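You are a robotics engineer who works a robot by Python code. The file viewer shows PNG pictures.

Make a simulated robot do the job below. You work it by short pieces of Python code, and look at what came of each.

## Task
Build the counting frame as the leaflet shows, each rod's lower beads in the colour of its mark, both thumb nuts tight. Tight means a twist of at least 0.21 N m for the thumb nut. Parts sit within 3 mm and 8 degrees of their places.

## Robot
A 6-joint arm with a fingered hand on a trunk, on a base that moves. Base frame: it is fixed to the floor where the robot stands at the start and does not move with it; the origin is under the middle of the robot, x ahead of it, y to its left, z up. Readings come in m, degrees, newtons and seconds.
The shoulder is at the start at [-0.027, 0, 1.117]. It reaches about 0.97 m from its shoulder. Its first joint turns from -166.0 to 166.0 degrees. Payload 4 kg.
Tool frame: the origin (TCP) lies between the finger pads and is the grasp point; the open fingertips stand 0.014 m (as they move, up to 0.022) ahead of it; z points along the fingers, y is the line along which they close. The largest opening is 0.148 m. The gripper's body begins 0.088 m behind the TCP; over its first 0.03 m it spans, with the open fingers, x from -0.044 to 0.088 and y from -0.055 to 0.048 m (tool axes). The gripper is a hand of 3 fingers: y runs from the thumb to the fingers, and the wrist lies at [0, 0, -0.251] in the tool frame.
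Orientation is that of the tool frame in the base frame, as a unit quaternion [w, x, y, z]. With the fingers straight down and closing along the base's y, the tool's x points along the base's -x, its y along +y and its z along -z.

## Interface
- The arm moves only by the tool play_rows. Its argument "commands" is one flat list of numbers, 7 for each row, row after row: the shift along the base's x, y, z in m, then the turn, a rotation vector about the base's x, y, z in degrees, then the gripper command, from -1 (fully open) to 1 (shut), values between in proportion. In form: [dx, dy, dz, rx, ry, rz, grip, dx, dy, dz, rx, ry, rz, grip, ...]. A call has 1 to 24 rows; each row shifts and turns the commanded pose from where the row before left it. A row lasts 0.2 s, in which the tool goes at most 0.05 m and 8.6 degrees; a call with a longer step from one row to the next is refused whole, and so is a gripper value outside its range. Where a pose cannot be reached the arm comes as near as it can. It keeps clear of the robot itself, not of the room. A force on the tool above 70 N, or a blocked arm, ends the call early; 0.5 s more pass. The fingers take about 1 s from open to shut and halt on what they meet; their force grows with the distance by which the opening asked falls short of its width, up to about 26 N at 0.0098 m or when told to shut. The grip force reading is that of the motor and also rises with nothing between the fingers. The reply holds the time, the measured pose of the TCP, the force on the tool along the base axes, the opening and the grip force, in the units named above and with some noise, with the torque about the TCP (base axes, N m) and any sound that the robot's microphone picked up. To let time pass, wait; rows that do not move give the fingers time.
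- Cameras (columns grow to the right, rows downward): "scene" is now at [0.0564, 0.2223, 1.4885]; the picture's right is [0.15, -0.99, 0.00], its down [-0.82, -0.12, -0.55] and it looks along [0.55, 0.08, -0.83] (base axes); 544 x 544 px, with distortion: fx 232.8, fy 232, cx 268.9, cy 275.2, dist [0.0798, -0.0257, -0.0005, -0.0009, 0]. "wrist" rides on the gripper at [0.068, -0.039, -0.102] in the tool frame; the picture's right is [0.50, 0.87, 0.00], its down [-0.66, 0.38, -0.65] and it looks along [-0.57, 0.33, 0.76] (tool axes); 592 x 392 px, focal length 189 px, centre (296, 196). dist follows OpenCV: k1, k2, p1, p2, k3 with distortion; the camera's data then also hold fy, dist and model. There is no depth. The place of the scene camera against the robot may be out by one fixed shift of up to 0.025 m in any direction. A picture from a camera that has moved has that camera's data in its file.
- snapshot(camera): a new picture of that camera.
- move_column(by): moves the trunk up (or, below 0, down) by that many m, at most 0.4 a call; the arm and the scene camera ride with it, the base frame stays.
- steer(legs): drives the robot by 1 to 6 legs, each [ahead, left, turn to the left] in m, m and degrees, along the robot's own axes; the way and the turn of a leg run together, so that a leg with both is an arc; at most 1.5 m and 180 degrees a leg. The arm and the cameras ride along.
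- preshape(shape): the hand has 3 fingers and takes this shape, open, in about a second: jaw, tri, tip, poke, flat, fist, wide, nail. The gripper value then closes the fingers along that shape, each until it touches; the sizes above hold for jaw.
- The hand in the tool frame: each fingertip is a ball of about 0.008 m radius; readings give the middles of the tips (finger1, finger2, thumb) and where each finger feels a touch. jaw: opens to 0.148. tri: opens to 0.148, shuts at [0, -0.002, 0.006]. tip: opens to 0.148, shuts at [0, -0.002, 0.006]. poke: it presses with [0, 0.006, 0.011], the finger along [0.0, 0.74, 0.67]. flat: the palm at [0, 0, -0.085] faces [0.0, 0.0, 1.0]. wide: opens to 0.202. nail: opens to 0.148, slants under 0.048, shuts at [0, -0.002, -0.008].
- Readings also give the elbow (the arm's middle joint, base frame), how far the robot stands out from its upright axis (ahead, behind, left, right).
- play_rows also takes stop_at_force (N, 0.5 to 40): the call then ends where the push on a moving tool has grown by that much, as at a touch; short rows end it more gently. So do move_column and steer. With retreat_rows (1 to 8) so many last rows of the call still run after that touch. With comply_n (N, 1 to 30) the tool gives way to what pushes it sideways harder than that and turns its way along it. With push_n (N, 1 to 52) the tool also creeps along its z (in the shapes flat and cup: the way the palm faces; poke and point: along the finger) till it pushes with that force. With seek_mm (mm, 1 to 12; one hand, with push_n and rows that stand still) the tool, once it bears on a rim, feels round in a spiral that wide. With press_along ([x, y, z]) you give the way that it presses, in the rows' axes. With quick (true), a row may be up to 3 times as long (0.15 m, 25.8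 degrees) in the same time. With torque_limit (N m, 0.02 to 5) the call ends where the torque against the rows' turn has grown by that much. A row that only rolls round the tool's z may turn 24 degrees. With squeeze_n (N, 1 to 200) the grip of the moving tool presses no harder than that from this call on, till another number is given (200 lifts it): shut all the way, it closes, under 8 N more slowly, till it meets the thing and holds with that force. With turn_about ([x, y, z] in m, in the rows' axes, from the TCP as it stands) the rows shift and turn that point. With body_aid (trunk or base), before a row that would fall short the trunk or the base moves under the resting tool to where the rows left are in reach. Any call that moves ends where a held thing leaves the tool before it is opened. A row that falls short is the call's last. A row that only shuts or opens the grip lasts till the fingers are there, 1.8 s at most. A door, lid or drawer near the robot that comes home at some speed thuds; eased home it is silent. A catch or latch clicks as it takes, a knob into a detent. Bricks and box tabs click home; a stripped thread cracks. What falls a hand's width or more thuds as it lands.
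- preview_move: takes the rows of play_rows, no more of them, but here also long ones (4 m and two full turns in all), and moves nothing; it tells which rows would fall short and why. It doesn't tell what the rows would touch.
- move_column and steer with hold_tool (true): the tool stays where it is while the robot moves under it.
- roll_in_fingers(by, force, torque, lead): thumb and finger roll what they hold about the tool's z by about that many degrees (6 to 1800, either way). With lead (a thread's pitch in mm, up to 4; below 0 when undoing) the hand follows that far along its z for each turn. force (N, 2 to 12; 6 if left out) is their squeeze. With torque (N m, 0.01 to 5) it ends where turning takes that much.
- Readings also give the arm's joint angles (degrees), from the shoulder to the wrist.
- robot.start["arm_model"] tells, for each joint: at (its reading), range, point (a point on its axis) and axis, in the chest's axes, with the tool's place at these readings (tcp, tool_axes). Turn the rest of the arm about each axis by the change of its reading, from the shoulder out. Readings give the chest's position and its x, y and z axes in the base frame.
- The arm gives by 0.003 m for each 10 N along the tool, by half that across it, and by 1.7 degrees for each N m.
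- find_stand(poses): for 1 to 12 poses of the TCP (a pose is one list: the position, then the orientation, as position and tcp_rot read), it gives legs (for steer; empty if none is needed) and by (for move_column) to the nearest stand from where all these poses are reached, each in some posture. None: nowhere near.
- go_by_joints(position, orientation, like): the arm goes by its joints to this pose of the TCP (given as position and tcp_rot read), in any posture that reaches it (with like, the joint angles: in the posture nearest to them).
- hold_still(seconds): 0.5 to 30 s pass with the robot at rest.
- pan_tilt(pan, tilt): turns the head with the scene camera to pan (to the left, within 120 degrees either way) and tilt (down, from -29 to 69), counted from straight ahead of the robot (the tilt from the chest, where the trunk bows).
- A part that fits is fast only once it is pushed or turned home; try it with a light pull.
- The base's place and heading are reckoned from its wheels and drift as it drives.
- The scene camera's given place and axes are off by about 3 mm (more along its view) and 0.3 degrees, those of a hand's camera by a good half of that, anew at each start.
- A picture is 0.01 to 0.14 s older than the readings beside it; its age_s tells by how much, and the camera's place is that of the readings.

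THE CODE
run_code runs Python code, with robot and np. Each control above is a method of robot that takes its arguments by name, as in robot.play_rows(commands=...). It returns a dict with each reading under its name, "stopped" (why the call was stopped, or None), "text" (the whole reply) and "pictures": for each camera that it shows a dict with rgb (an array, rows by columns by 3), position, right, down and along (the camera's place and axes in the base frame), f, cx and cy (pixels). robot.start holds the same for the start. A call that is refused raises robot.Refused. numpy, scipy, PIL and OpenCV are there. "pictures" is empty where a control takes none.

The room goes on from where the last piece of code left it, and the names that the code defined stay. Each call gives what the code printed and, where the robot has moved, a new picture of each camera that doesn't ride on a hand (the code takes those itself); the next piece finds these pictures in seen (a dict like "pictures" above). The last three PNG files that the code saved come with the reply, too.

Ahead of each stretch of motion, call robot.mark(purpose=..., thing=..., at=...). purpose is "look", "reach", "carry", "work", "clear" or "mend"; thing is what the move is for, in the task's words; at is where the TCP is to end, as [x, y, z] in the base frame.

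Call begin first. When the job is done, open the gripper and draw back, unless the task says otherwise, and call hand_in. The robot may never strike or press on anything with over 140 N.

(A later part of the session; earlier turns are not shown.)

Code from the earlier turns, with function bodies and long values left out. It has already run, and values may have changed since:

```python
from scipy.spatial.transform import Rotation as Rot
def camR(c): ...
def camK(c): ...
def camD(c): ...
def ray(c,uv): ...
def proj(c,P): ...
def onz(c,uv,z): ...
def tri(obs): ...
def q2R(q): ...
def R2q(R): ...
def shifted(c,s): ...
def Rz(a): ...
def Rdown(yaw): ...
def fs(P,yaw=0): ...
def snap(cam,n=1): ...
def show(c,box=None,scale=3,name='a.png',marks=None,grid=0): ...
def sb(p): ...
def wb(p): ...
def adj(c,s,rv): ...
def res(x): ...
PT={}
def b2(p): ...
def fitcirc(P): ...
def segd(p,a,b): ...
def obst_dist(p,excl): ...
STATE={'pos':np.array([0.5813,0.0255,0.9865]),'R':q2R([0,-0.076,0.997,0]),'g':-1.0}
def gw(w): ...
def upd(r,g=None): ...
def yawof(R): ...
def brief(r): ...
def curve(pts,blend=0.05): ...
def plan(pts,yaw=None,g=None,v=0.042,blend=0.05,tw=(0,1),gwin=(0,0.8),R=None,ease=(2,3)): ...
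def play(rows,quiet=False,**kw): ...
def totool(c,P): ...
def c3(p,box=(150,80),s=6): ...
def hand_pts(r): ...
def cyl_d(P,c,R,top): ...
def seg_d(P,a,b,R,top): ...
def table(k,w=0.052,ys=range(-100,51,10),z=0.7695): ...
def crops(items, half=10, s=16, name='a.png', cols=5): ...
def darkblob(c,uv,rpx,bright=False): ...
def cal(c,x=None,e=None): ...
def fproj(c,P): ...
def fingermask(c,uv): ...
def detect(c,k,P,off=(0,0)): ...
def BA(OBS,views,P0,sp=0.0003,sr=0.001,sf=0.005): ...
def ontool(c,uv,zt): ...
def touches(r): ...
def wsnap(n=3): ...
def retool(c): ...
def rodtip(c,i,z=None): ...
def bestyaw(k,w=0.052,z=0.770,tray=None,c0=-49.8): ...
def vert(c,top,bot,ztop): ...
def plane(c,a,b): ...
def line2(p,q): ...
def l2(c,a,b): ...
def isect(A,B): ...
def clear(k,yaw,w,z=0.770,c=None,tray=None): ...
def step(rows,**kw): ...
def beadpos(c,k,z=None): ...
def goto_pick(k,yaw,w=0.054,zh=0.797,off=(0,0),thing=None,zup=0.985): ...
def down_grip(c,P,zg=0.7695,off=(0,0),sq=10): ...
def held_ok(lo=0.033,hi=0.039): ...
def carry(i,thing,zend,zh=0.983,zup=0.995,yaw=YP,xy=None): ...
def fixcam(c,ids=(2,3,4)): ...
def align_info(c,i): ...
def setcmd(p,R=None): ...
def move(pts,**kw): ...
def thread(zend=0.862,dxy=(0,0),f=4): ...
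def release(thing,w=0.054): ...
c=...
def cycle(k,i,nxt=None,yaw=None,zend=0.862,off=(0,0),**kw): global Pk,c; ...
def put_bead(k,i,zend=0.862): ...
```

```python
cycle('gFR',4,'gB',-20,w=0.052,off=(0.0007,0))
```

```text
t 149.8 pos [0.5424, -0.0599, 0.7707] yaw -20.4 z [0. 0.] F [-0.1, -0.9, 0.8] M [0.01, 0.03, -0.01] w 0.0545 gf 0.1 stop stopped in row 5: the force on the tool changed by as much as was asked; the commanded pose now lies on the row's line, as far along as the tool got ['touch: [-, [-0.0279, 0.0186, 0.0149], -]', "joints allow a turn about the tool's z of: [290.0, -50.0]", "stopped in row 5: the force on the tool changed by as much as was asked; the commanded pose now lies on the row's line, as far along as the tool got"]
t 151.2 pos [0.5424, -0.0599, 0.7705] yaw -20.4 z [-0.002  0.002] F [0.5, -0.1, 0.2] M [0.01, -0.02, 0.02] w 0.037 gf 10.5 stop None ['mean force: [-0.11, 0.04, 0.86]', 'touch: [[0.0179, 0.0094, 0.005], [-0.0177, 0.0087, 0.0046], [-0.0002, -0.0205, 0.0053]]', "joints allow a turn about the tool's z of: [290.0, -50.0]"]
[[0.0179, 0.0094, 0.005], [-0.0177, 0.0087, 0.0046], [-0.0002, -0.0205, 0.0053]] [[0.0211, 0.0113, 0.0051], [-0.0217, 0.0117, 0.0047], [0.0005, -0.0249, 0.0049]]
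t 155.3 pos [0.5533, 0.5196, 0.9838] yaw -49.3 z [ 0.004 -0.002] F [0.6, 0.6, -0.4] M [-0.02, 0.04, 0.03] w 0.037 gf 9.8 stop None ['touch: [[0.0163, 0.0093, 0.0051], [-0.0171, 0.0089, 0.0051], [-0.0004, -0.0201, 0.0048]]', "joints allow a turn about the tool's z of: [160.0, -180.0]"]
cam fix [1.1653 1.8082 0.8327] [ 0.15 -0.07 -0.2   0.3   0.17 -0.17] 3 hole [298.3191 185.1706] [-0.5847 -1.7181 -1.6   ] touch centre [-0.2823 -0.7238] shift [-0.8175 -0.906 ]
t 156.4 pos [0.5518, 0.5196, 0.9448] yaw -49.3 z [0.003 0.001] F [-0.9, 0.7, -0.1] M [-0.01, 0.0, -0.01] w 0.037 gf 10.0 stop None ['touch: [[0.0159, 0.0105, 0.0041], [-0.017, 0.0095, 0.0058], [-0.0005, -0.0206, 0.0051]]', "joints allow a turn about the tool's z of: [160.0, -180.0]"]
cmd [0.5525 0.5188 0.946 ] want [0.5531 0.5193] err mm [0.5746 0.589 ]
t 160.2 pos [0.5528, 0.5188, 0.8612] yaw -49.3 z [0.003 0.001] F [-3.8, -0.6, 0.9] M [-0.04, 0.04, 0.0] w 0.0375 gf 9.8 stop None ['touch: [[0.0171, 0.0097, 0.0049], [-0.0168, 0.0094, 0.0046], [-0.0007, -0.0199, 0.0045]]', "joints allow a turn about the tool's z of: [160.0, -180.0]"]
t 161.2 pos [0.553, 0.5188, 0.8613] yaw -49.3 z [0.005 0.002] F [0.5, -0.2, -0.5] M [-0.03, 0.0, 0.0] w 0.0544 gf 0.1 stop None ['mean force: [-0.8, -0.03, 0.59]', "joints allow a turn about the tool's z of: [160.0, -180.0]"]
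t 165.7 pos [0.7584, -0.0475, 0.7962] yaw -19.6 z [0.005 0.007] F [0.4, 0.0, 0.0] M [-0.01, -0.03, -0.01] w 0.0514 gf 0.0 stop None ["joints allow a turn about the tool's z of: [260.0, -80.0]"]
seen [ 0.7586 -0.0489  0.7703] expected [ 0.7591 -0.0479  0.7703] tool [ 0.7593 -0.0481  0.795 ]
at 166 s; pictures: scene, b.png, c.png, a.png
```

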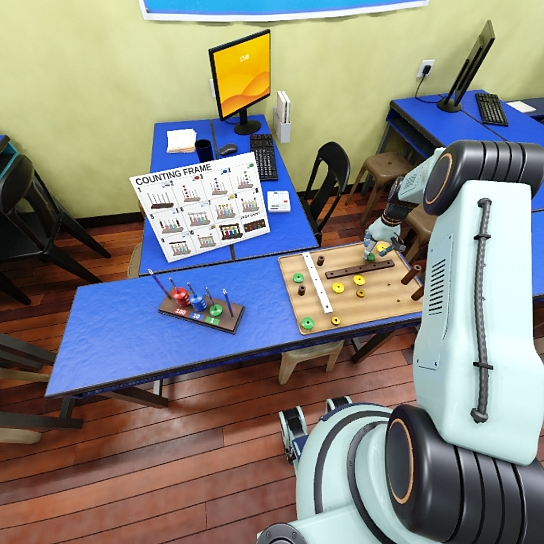

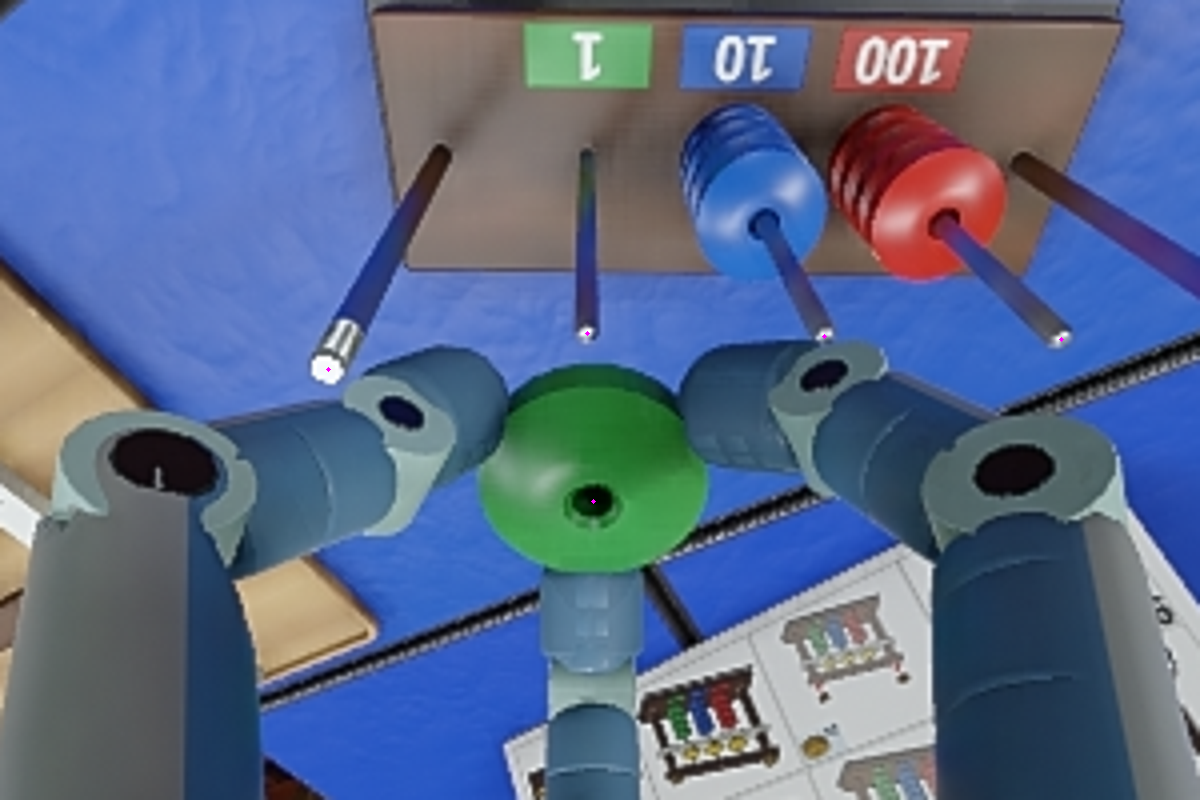

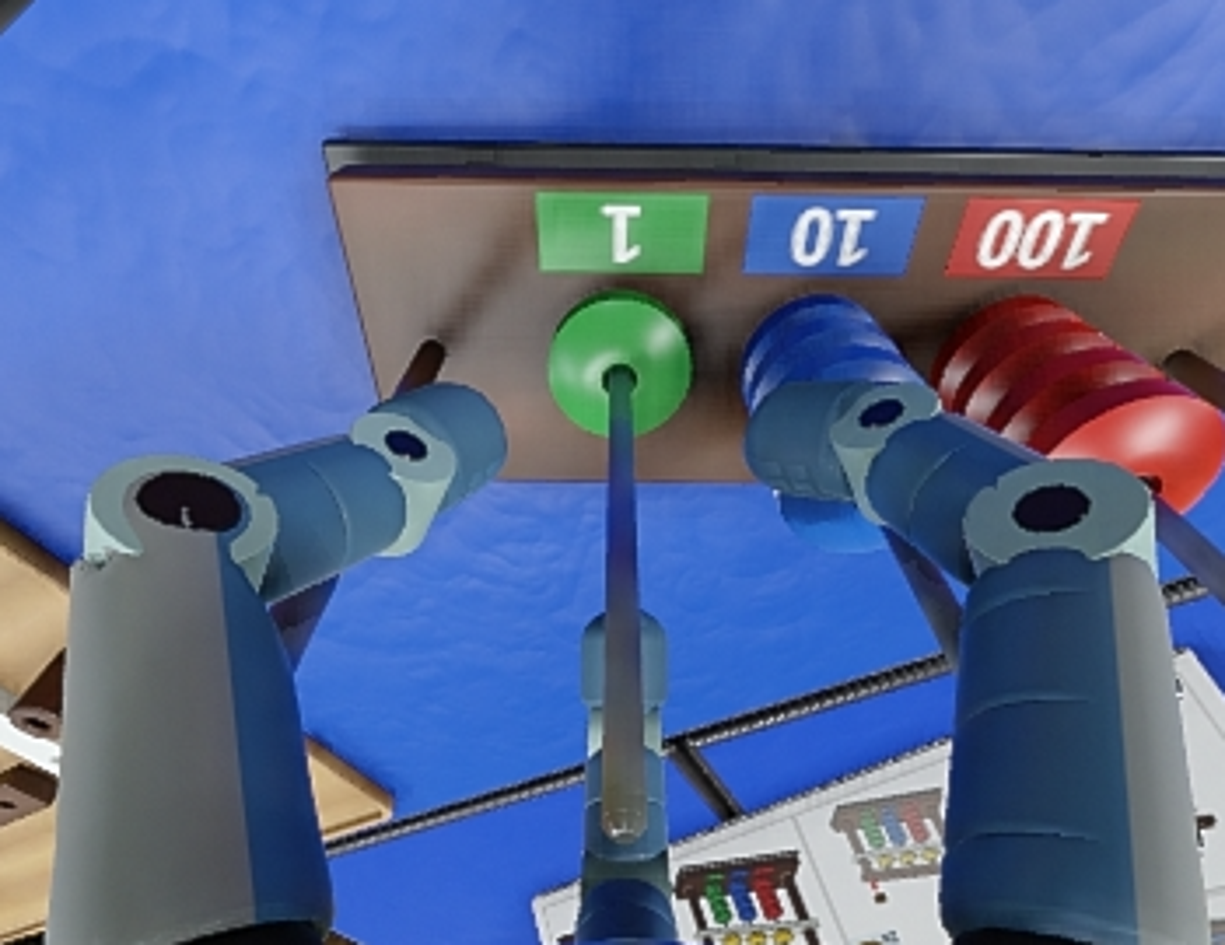

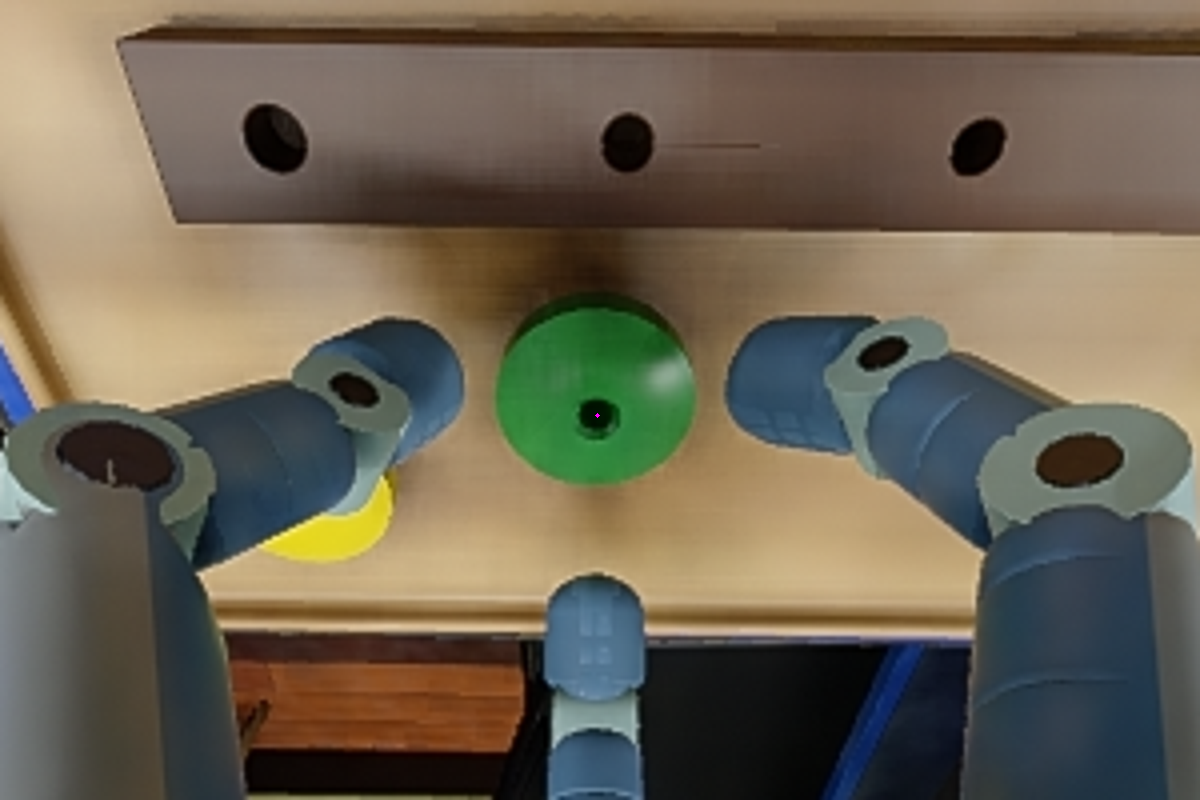

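```python
VT=c
STATE['R']=Rz(0.45)@STATE['R']
BIAS=np.array([-0.0005,0.0002])
_ai=align_info
def align_info(c,i):
    tp,d=_ai(c,i); return tp,d+BIAS
print([(y,round(clear('gL',y,0.052)[0]*1000,1),clear('gL',y,0.052)[1]) for y in range(-45,-5,5)])
cycle('gB',4,'gL',-29,w=0.052,zh=0.802)
```

```text
[(-45, np.float64(5.1), 'rim3'), (-40, np.float64(5.4), 'rim3'), (-35, np.float64(5.9), 'rim3'), (-30, np.float64(6.5), 'W'), (-25, np.float64(4.8), 'W'), (-20, np.float64(3.3), 'W'), (-15, np.float64(2.0), 'W'), (-10, np.float64(1.0), 'W')]
t 167.7 pos [0.7602, -0.0501, 0.7694] yaw -19.6 z [0.005 0.007] F [0.0, 0.9, 0.5] M [0.01, -0.05, 0.02] w 0.0536 gf 0.1 stop stopped in row 5: the force on the tool changed by as much as was asked; the commanded pose now lies on the row's line, as far along as the tool got ["joints allow a turn about the tool's z of: [260.0, -80.0]", "stopped in row 5: the force on the tool changed by as much as was asked; the commanded pose now lies on the row's line, as far along as the tool got"]
t 169.0 pos [0.7602, -0.0502, 0.7694] yaw -19.6 z [0.005 0.007] F [-0.1, -0.9, 0.5] M [0.03, 0.01, 0.02] w 0.0363 gf 10.0 stop None ['mean force: [-0.15, 0.22, 0.24]', 'touch: [[0.0166, 0.0094, 0.0046], [-0.0164, 0.0098, 0.0048], [0.0017, -0.0201, 0.0059]]', "joints allow a turn about the tool's z of: [260.0, -80.0]"]
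[[0.0166, 0.0094, 0.0046], [-0.0164, 0.0098, 0.0048], [0.0017, -0.0201, 0.0059]] [[0.0215, 0.0116, 0.0056], [-0.0209, 0.0118, 0.0045], [0.0003, -0.0254, 0.0065]]
t 173.2 pos [0.5512, 0.5211, 0.9846] yaw -49.9 z [-0.006 -0.008] F [0.0, -0.4, -0.2] M [-0.04, 0.01, 0.0] w 0.0368 gf 9.9 stop None ['touch: [[0.0178, 0.0093, 0.0052], [-0.0164, 0.0092, 0.0048], [0.0006, -0.0208, 0.0049]]', "joints allow a turn about the tool's z of: [160.0, -180.0]"]
cam fix [ 1.9011 -0.1596  1.8045] [ 0.47 -0.25 -0.78  0.65  0.34 -0.24] 3 hole [298.1344 185.016 ] [-0.5118 -1.9054 -1.6333] touch centre [ 0.7297 -0.9098] shift [ 1.4385 -2.1843]
t 174.2 pos [0.5518, 0.52, 0.947] yaw -49.9 z [-0.009 -0.005] F [0.0, -0.6, 0.1] M [-0.01, -0.01, 0.03] w 0.0368 gf 9.9 stop None ['touch: [[0.017, 0.0083, 0.0051], [-0.0159, 0.0095, 0.0047], [0.0008, -0.0201, 0.0045]]', "joints allow a turn about the tool's z of: [160.0, -180.0]"]
cmd [0.5531 0.5186 0.946 ] want [0.5529 0.5197] err mm [ 1.3357 -0.7519]
t 178.0 pos [0.5502, 0.5199, 0.8638] yaw -49.9 z [-0.005 -0.006] F [0.2, -0.5, 0.0] M [0.02, -0.01, -0.02] w 0.0367 gf 9.6 stop None ['touch: [[0.0163, 0.0088, 0.0052], [-0.0166, 0.0103, 0.0062], [0.0004, -0.0199, 0.0053]]', "joints allow a turn about the tool's z of: [160.0, -180.0]"]
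t 179.0 pos [0.5502, 0.52, 0.8637] yaw -49.9 z [-0.005 -0.006] F [-0.2, 0.8, -1.3] M [-0.01, 0.02, -0.01] w 0.0547 gf 0.0 stop None ['mean force: [-0.13, -0.51, 0.23]', "joints allow a turn about the tool's z of: [160.0, -180.0]"]
t 182.5 pos [0.674, 0.2366, 0.8038] yaw -29.2 z [-0.003 -0.005] F [0.3, -0.4, -0.6] M [0.04, -0.01, 0.0] w 0.0512 gf 0.1 stop None ["joints allow a turn about the tool's z of: [220.0, -120.0]"]
seen [0.6725 0.2326 0.7706] expected [0.675  0.2352 0.7706] tool [0.6734 0.2356 0.804 ]
at 182 s; pictures: scene, b.png, c.png, a.png
```

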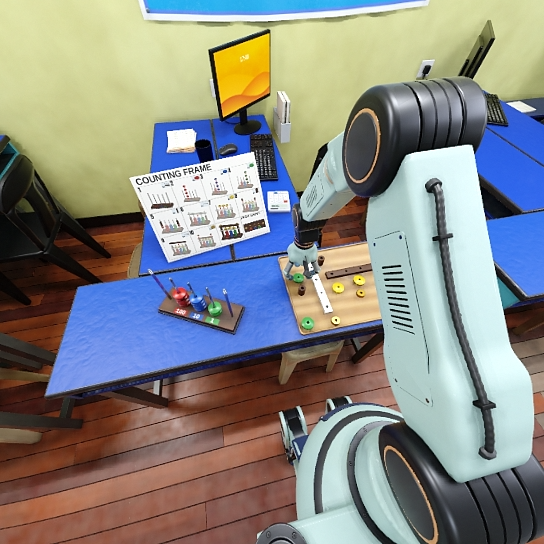

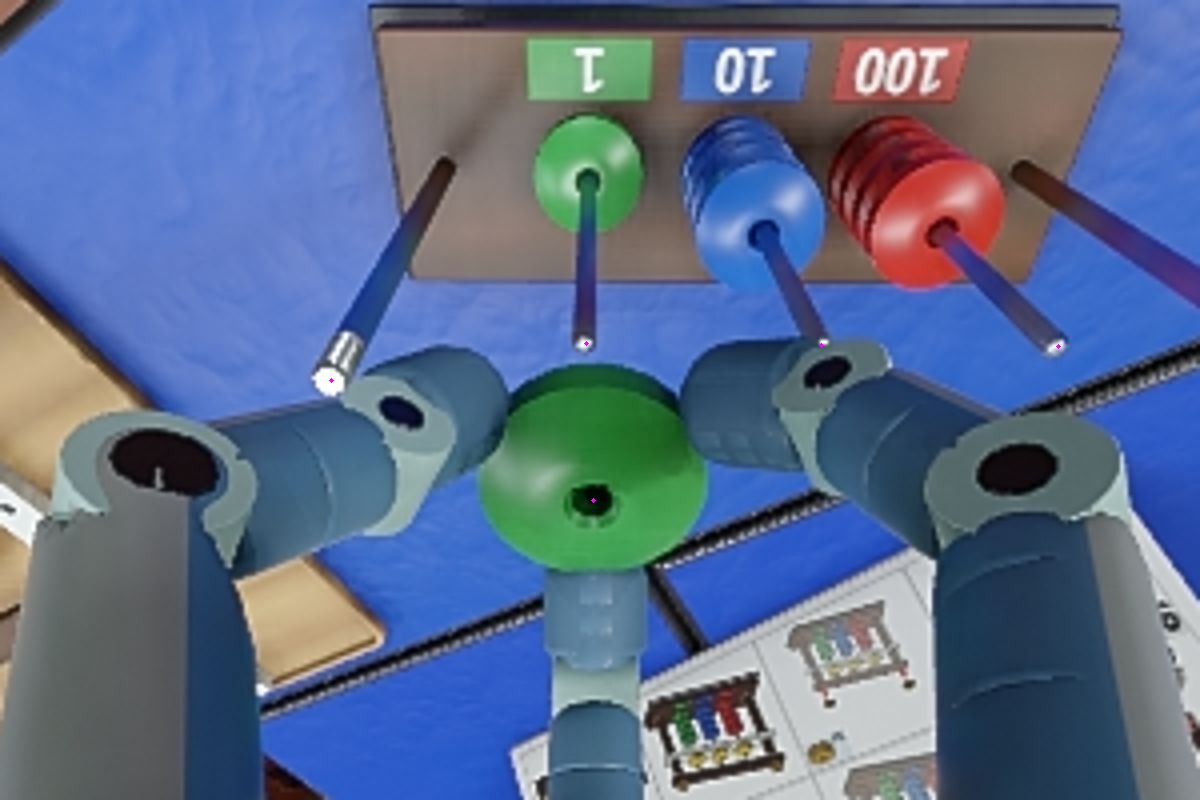

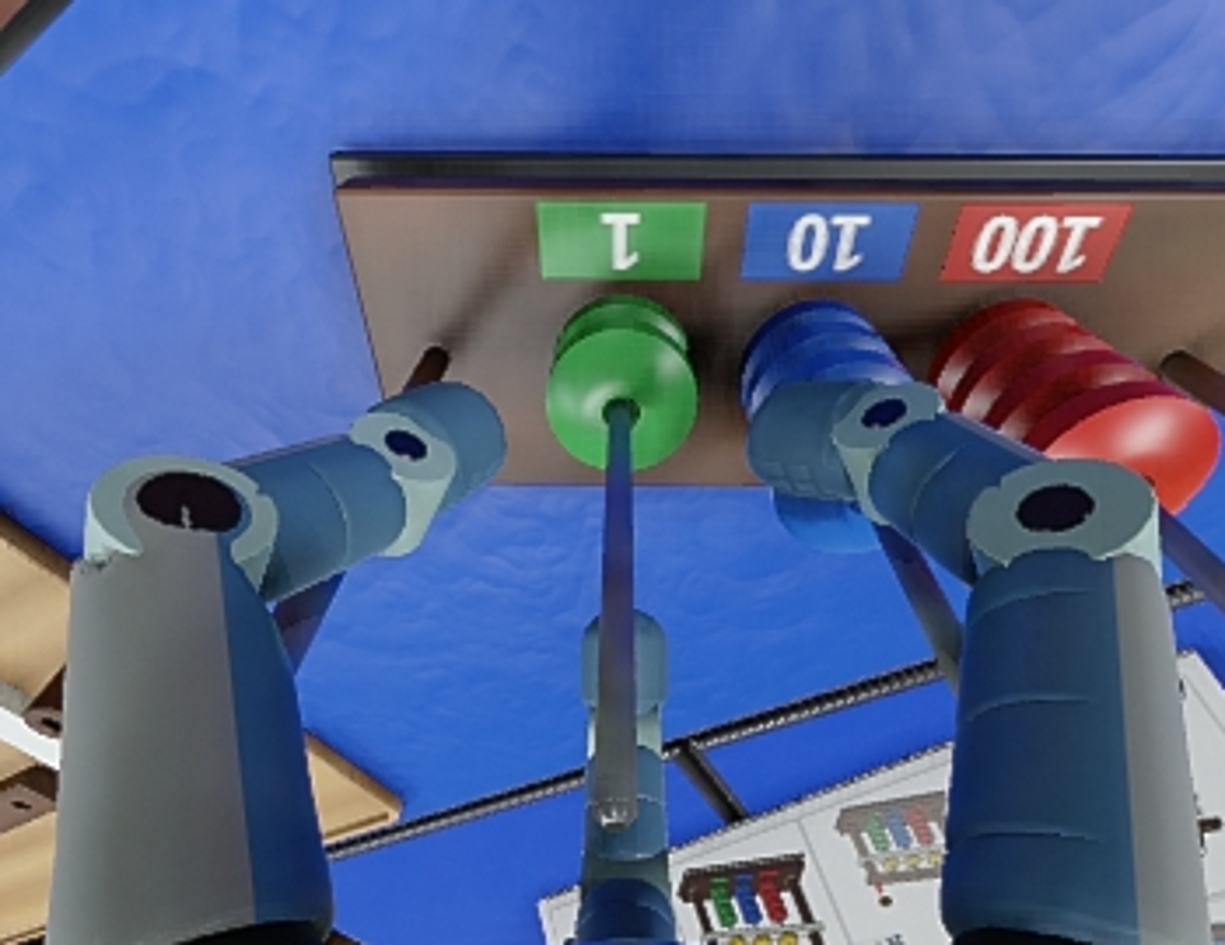

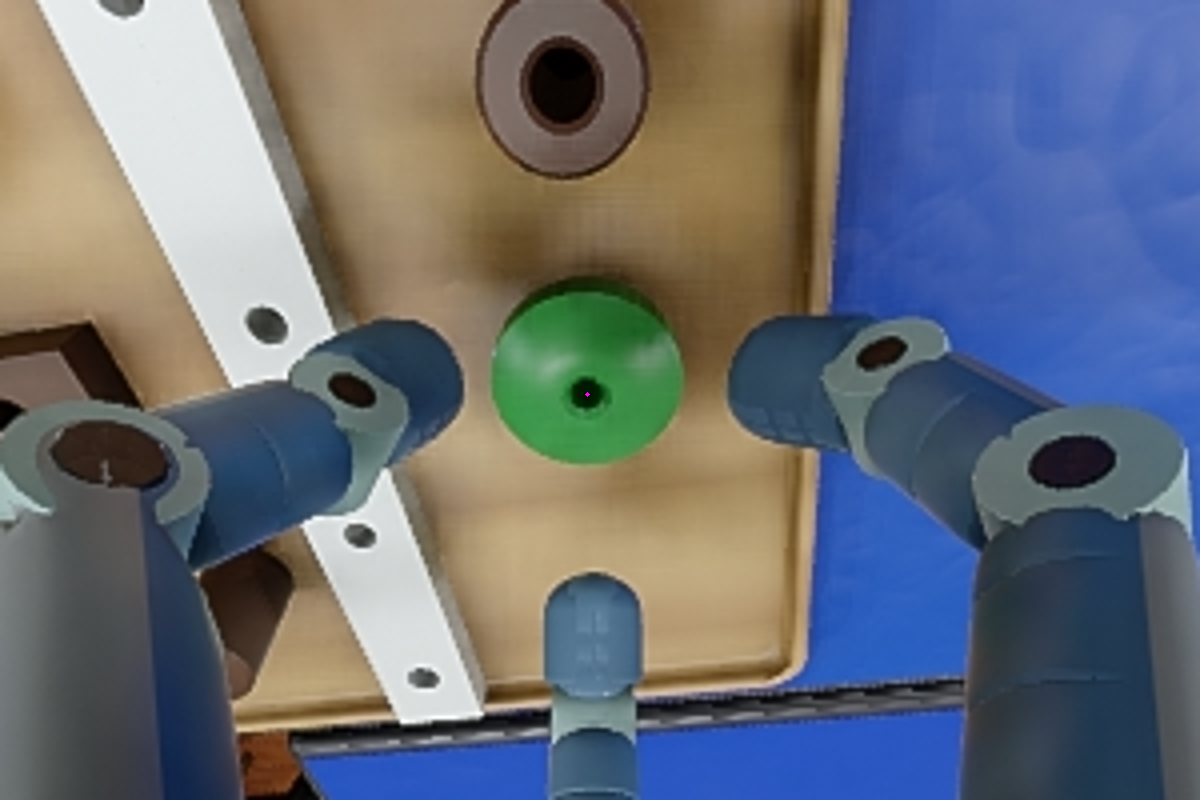

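```python
VW=c
def tilt(tx,ty): return Rot.from_rotvec([ty,-tx,0]).as_matrix()   # makes the tool's z gain (tx,ty)
print((tilt(-0.005,-0.006)@Rdown(0))[:,2])
STATE['R']=tilt(-0.005,-0.006)@STATE['R']
def step(rows,**kw):
    p0,Rr=STATE['pos'].copy(),STATE['R'].copy(); rows=np.array(rows,float).reshape(-1,7)
    r=play(rows,**kw)
    cum=np.vstack([np.zeros(6),np.cumsum(rows[:,:6],0)])
    if not r['stopped']: e=cum[-1]
    else:
        tt=np.linspace(0,len(rows),400); Cc=np.array([np.interp(tt,np.arange(len(cum)),cum[:,j]) for j in range(6)]).T
        e=Cc[np.argmin(abs(p0[2]+Cc[:,2]-r['position'][2]))]
        if abs(cum[-1,2])<1e-4 or np.abs(rows[:,3:6]).sum()>1: return r
    STATE['pos']=p0+e[:3]; STATE['R']=Rot.from_rotvec(np.radians(e[3:6])).as_matrix()@Rr
    return r
for off in [(0,0),(0.0015,-0.001),(0.0025,-0.002)]:
    print(off,[(y,round(clear('gFL',y,0.050,c=PT['gFL'][:2]+off)[0]*1000,1)) for y in range(-20,15,5)],[(y,round(clear('gFL',y,0.050,c=PT['gFL'][:2]+off)[0]*1000,1)) for y in range(-80,-50,5)])
cycle('gL',4)
if not held_ok():
    c,Pk=goto_pick('gFL',-5,w=0.051,off=np.array([0.0015,-0.001]))
```

```text
[-0.005 -0.006 -1.   ]
(0, 0) [(-20, np.float64(-1.5)), (-15, np.float64(-1.5)), (-10, np.float64(-1.2)), (-5, np.float64(-0.4)), (0, np.float64(-1.0)), (5, np.float64(-1.4)), (10, np.float64(-1.5))] [(-80, np.float64(-1.5)), (-75, np.float64(-1.5)), (-70, np.float64(-1.5)), (-65, np.float64(-1.5)), (-60, np.float64(-1.5)), (-55, np.float64(-1.5))]
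(0.0015, -0.001) [(-20, np.float64(-1.5)), (-15, np.float64(-1.4)), (-10, np.float64(-0.8)), (-5, np.float64(0.2)), (0, np.float64(-0.5)), (5, np.float64(-1.2)), (10, np.float64(-1.5))] [(-80, np.float64(-1.5)), (-75, np.float64(-1.5)), (-70, np.float64(-1.5)), (-65, np.float64(-1.5)), (-60, np.float64(-1.5)), (-55, np.float64(-1.5))]
(0.0025, -0.002) [(-20, np.float64(-1.4)), (-15, np.float64(-1.0)), (-10, np.float64(-0.2)), (-5, np.float64(1.0)), (0, np.float64(-0.0)), (5, np.float64(-0.9)), (10, np.float64(-1.3))] [(-80, np.float64(-1.5)), (-75, np.float64(-1.5)), (-70, np.float64(-1.5)), (-65, np.float64(-1.5)), (-60, np.float64(-1.5)), (-55, np.float64(-1.5))]
t 184.7 pos [0.6728, 0.2351, 0.7703] yaw -29.2 z [-0.003 -0.005] F [0.5, -0.1, 0.6] M [0.02, -0.01, -0.02] w 0.0515 gf 0.1 stop stopped in row 5: the force on the tool changed by as much as was asked; the commanded pose now lies on the row's line, as far along as the tool got ['touch: [[0.0271, 0.0192, 0.015], -, -]', "joints allow a turn about the tool's z of: [220.0, -120.0]", "stopped in row 5: the force on the tool changed by as much as was asked; the commanded pose now lies on the row's line, as far along as the tool got"]
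t 185.9 pos [0.6728, 0.2352, 0.7704] yaw -29.2 z [-0.003 -0.005] F [-0.5, 0.5, 0.5] M [0.02, -0.01, -0.01] w 0.0346 gf 10.1 stop None ['mean force: [0.03, 0.15, 0.61]', 'touch: [[0.016, 0.0105, 0.0061], [-0.0179, 0.0115, 0.0062], [0.0015, -0.019, 0.0066]]', "joints allow a turn about the tool's z of: [220.0, -120.0]"]
[[0.016, 0.0105, 0.0061], [-0.0179, 0.0115, 0.0062], [0.0015, -0.019, 0.0066]] [[0.0219, 0.0119, 0.0057], [-0.0228, 0.013, 0.0063], [-0.0003, -0.0238, 0.0062]]
t 188.9 pos [0.5485, 0.521, 0.9839] yaw -49.8 z [ 0.002 -0.005] F [-0.5, -0.4, 0.1] M [0.0, -0.01, 0.0] w 0.0346 gf 10.1 stop None ['touch: [[0.0166, 0.0109, 0.0058], [-0.0177, 0.0113, 0.0053], [0.0008, -0.0178, 0.0059]]', "joints allow a turn about the tool's z of: [160.0, -180.0]"]
cam fix [-0.5986  0.7087  0.7544] [ 0.31 -0.23 -0.42  0.62  0.13 -0.4 ] 3 hole [299.2106 187.5508] [-2.4928  0.1171 -0.9333] touch centre [-0.6596  1.7027] shift [-0.2538 -2.0384]
t 190.0 pos [0.55, 0.5204, 0.9464] yaw -49.8 z [ 0.001 -0.003] F [0.5, 0.0, -0.7] M [0.01, 0.0, 0.0] w 0.0346 gf 9.8 stop None ['touch: [[0.0164, 0.0109, 0.0065], [-0.018, 0.011, 0.0048], [0.0016, -0.018, 0.0061]]', "joints allow a turn about the tool's z of: [160.0, -180.0]"]
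cmd [0.5506 0.5188 0.946 ] want [0.5499 0.5198] err mm [-0.1718 -0.74  ]
t 193.8 pos [0.5484, 0.5206, 0.862] yaw -49.8 z [ 0.001 -0.003] F [0.6, -0.8, -1.0] M [-0.02, 0.01, 0.0] w 0.0347 gf 10.2 stop None ['touch: [[0.0158, 0.0123, 0.0061], [-0.018, 0.011, 0.0052], [0.0011, -0.0182, 0.0055]]', "joints allow a turn about the tool's z of: [160.0, -180.0]"]
t 194.8 pos [0.5484, 0.5208, 0.8621] yaw -49.8 z [ 0.001 -0.003] F [0.0, 0.6, -0.1] M [-0.04, 0.02, 0.0] w 0.0542 gf 0.0 stop None ['mean force: [0.0, 0.03, -0.19]', "joints allow a turn about the tool's z of: [160.0, -180.0]"]
t 198.2 pos [0.4999, 0.2248, 0.7984] yaw -5.2 z [ 0.004 -0.   ] F [-0.2, -0.9, 0.5] M [0.01, -0.02, 0.0] w 0.0519 gf 0.0 stop None ["joints allow a turn about the tool's z of: [250.0, -100.0]"]
seen [0.4988 0.2253 0.771 ] expected [0.4993 0.2261 0.771 ] tool [0.499  0.2251 0.7983]
at 198 s; pictures: scene, b.png, c.png, a.png
```

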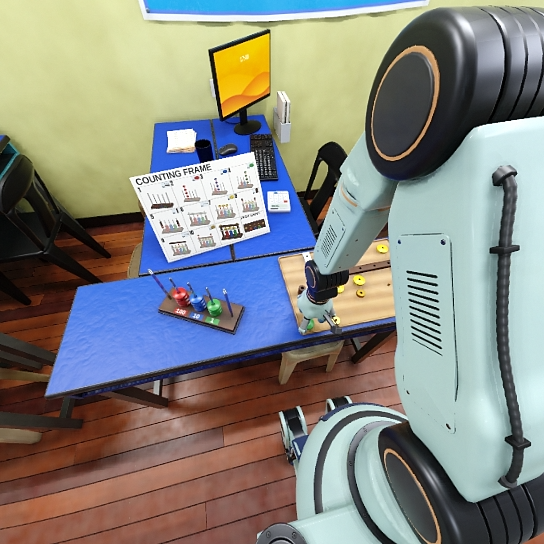

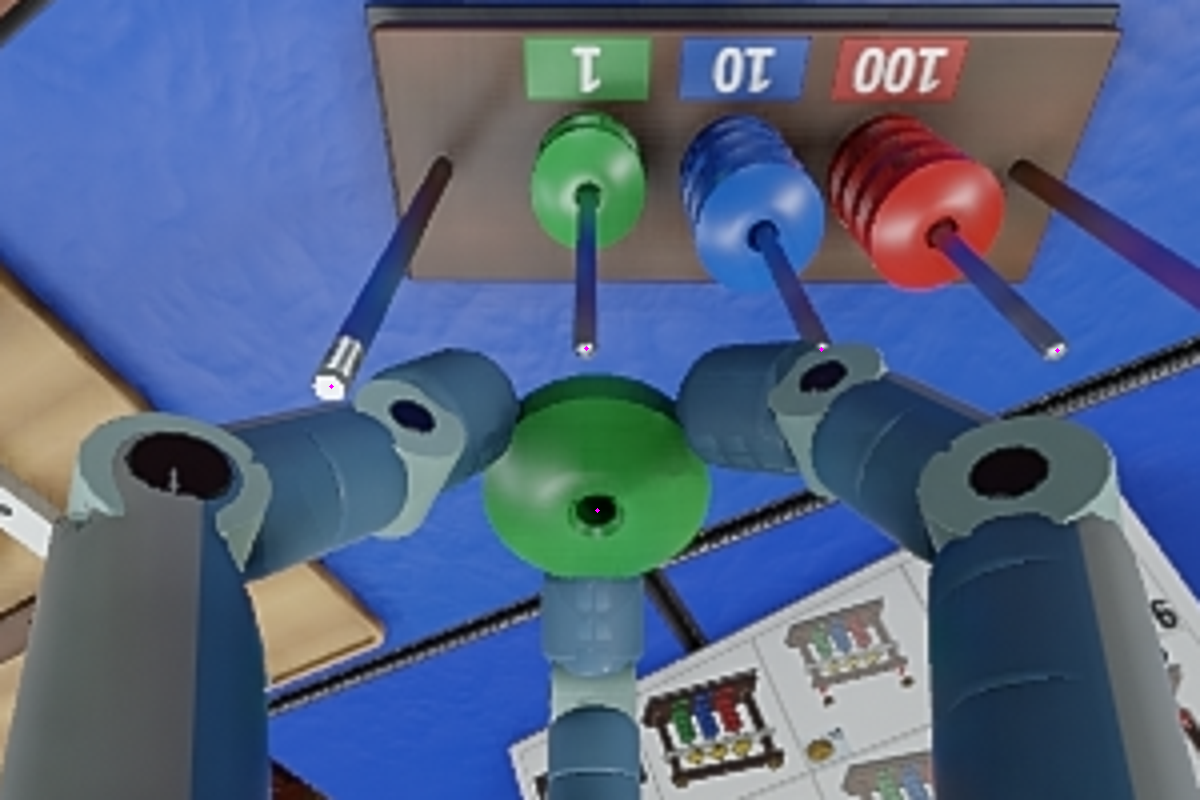

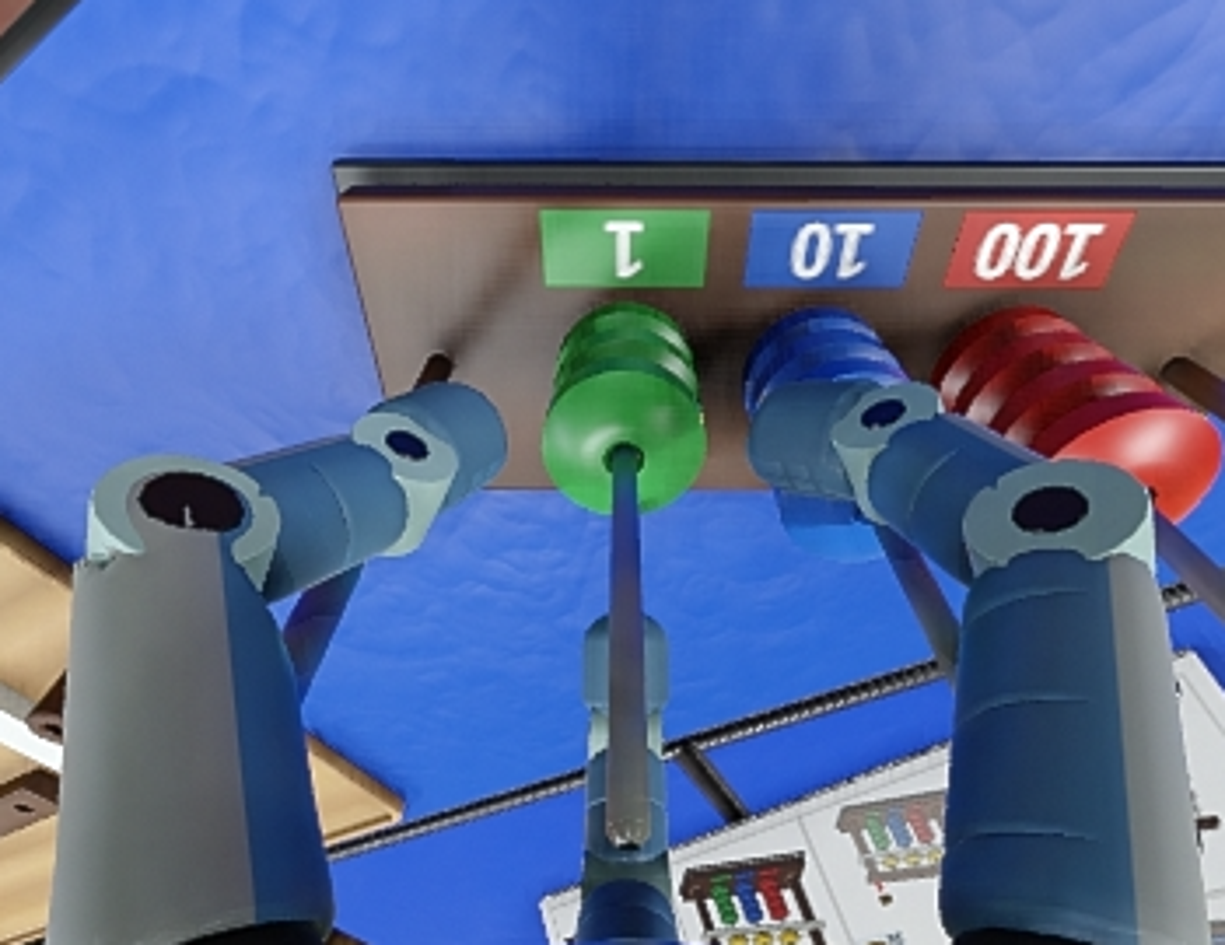

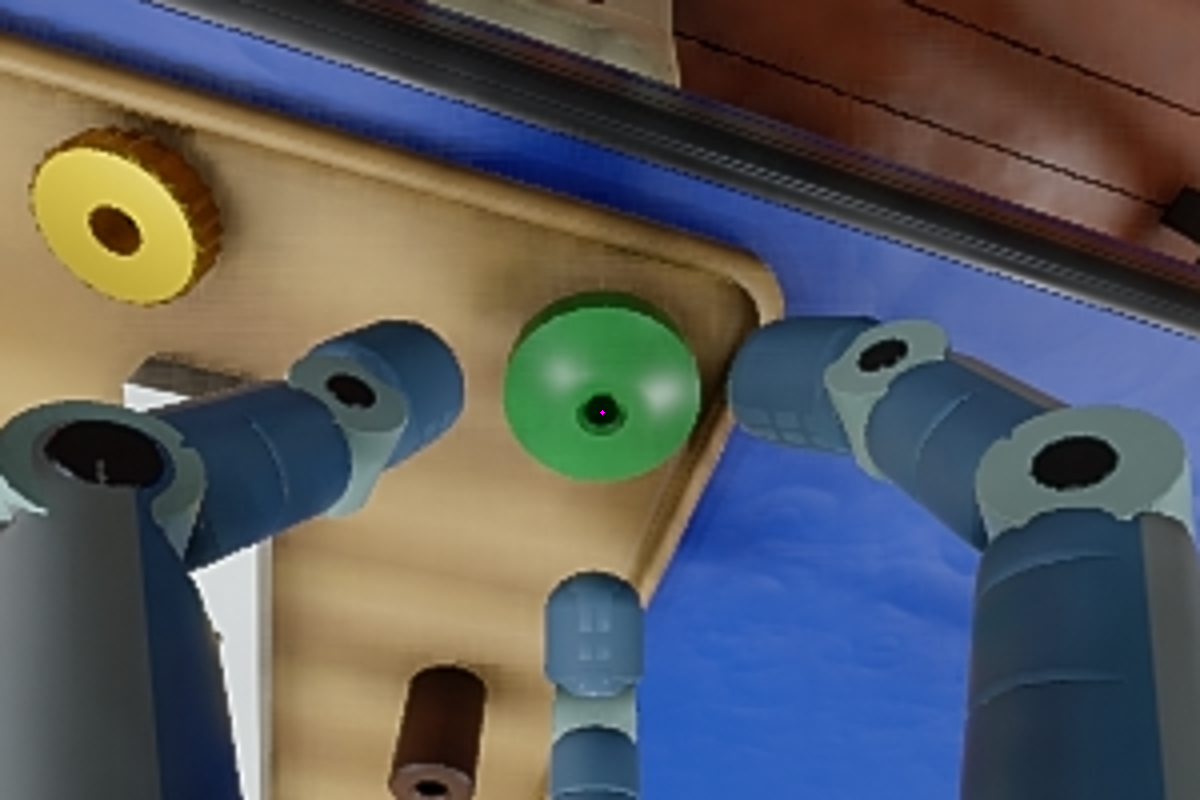

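```python
cycle('gFL',4,off=np.array([0.002,-0.0014]))
```

```text
t 199.9 pos [0.4997, 0.2254, 0.7755] yaw -5.2 z [ 0.004 -0.   ] F [0.2, -1.3, 0.3] M [0.01, 0.03, 0.02] w 0.0517 gf 0.1 stop stopped in row 5: the force on the tool changed by as much as was asked; the commanded pose now lies on the row's line, as far along as the tool got ['touch: [[0.0277, 0.0209, 0.0136], -, -]', "joints allow a turn about the tool's z of: [250.0, -110.0]", "stopped in row 5: the force on the tool changed by as much as was asked; the commanded pose now lies on the row's line, as far along as the tool got"]
EARLY STOP
GRIP?
at 200 s; pictures: scene, a.png
```

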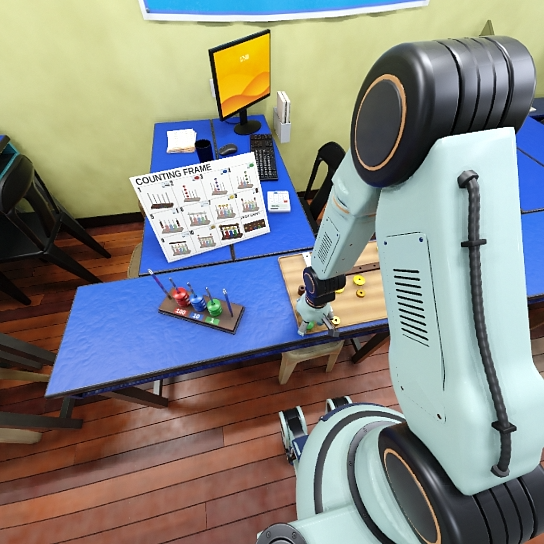

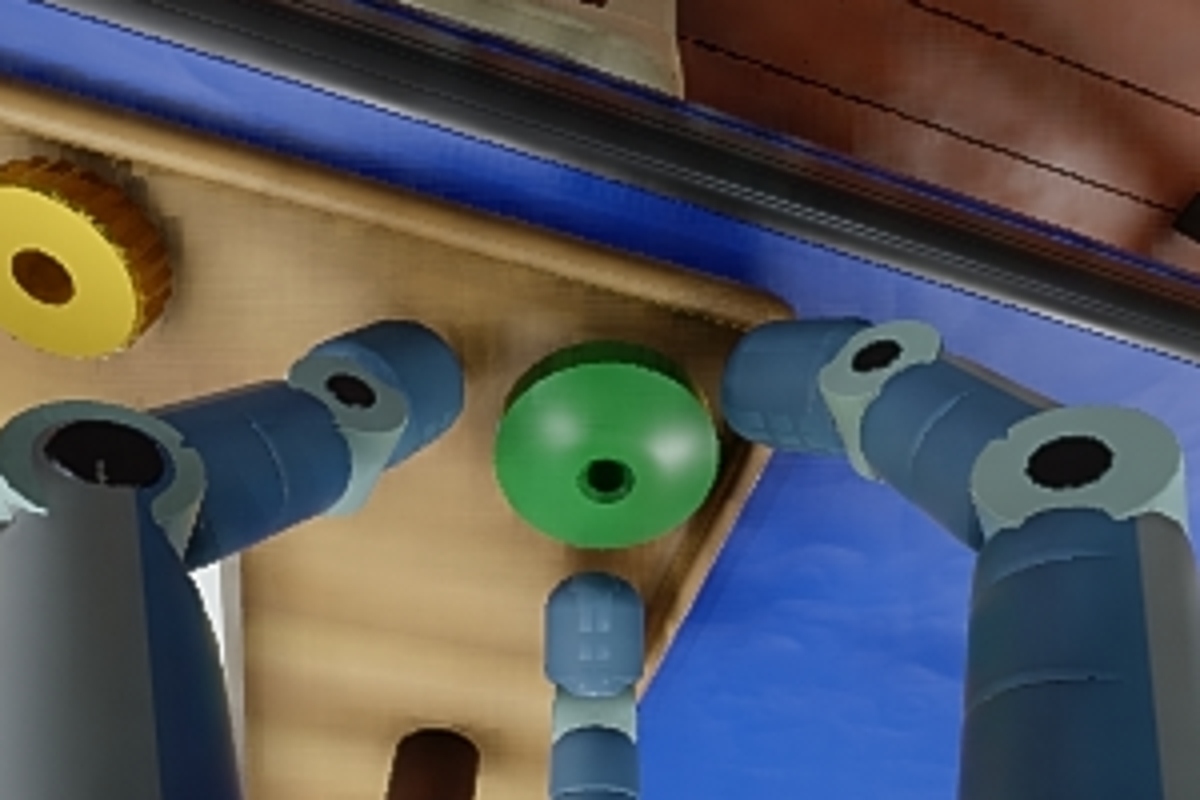

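```python
ZRIM=0.763
g=STATE['g']
robot.mark(purpose='reach',thing='green bead',at=[0.5025,0.2219,0.770])
r=step([[0.0026,-0.0036,-0.0005,0,0,0,g],[0,0,-0.003,0,0,0,g],[0,0,-0.002,0,0,0,g]],stop_at_force=3)
cc_=wsnap(1);show(cc_,(200,100,400,240),6,'a.png')
if r['position'][2]<0.772:
    r=step([[0,0,0,0,0,0,1.0]],squeeze_n=10);print(r['fingertips'])
    cc_=wsnap(1);show(cc_,(200,100,400,240),6,'b.png')
```

```text
t 201.3 pos [0.5029, 0.2226, 0.7721] yaw -5.2 z [ 0.004 -0.   ] F [0.4, -0.2, 0.2] M [0.01, 0.02, 0.0] w 0.0516 gf 0.0 stop stopped in row 3: the force on the tool changed by as much as was asked; the commanded pose now lies on the row's line, as far along as the tool got ['touch: [[0.0346, 0.0205, 0.0109], -, -]', "joints allow a turn about the tool's z of: [250.0, -110.0]", "stopped in row 3: the force on the tool changed by as much as was asked; the commanded pose now lies on the row's line, as far along as the tool got"]
at 201 s; pictures: scene, a.png
```

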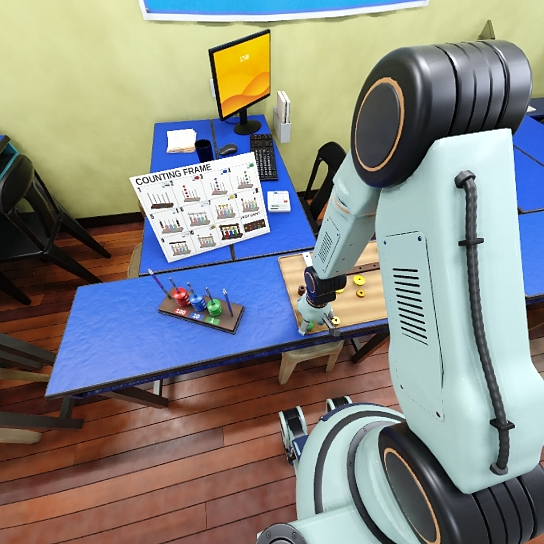

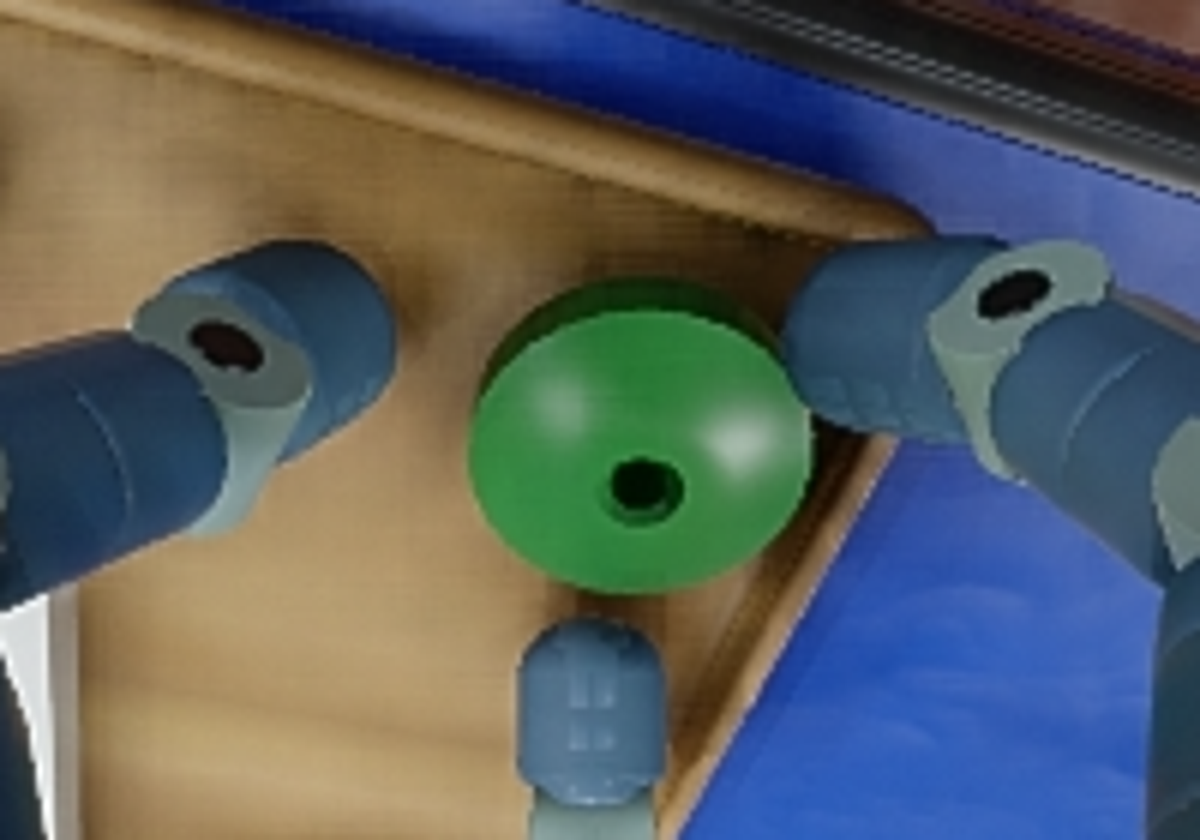

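```python
r=step([[0.002,-0.001,-0.0016,0,0,0,g]])
r=step([[0,0,0,0,0,0,1.0]],squeeze_n=10);print(r['fingertips'])
cc_=wsnap(1);show(cc_,(200,100,400,240),6,'a.png')
t=touches(r)
if held_ok() and max(x[2] for x in t)<0.008 and min(x[2] for x in t)>0.003: put_bead('gFL',4)
```

```text
t 202.0 pos [0.5043, 0.2209, 0.7715] yaw -5.3 z [ 0.004 -0.   ] F [-0.7, -0.6, 1.0] M [-0.01, -0.01, -0.02] w 0.052 gf 0.1 stop None ["joints allow a turn about the tool's z of: [250.0, -110.0]"]
t 203.4 pos [0.5045, 0.221, 0.7713] yaw -5.2 z [ 0.004 -0.   ] F [0.2, 0.3, -0.4] M [0.03, 0.01, 0.01] w 0.0355 gf 9.9 stop None ['mean force: [-0.04, 0.22, 0.05]', 'touch: [[0.0177, 0.01, 0.0039], [-0.0163, 0.0114, 0.0066], [0.0001, -0.0196, 0.0051]]', "joints allow a turn about the tool's z of: [250.0, -110.0]"]
[[0.0216, 0.0119, 0.0048], [-0.0203, 0.0125, 0.0063], [0.0, -0.025, 0.0053]]
t 206.5 pos [0.5495, 0.5194, 0.9839] yaw -50.1 z [-0.003 -0.001] F [-0.8, -0.1, 0.0] M [0.01, -0.02, 0.0] w 0.0354 gf 9.3 stop None ['touch: [[0.017, 0.0098, 0.0057], [-0.016, 0.0105, 0.0063], [0.0, -0.0192, 0.0045]]', "joints allow a turn about the tool's z of: [160.0, -180.0]"]
cam fix [0.1754 0.4771 0.819 ] [ 0.28 -0.21 -0.43  0.68  0.17 -0.43] 3 hole [299.7497 185.097 ] [-0.3758 -0.7126 -1.1   ] touch centre [0.2871 0.1144] shift [ 1.3568 -1.46  ]
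t 207.6 pos [0.5505, 0.519, 0.9461] yaw -50.0 z [-0.004 -0.   ] F [-0.1, 0.0, 0.0] M [0.03, 0.0, 0.01] w 0.0357 gf 10.4 stop None ['touch: [[0.0173, 0.0109, 0.005], [-0.0158, 0.0105, 0.006], [-0.0004, -0.0171, 0.005]]', "joints allow a turn about the tool's z of: [160.0, -180.0]"]
cmd [0.5525 0.5183 0.946 ] want [0.552  0.5187] err mm [ 1.7053 -0.3306]
t 208.8 pos [0.5512, 0.5191, 0.9366] yaw -50.0 z [-0.004 -0.   ] F [0.9, -0.4, 1.0] M [-0.01, 0.02, 0.01] w 0.0363 gf 9.9 stop stopped in row 3: the force on the tool changed by as much as was asked; the commanded pose now lies on the row's line, as far along as the tool got ['touch: [[0.0167, 0.0106, 0.0049], [-0.0162, 0.0119, 0.005], [0.0006, -0.0185, 0.0045]]', "joints allow a turn about the tool's z of: [160.0, -180.0]", "stopped in row 3: the force on the tool changed by as much as was asked; the commanded pose now lies on the row's line, as far along as the tool got"]
at 209 s; pictures: scene, a.png, b.png, c.png
```

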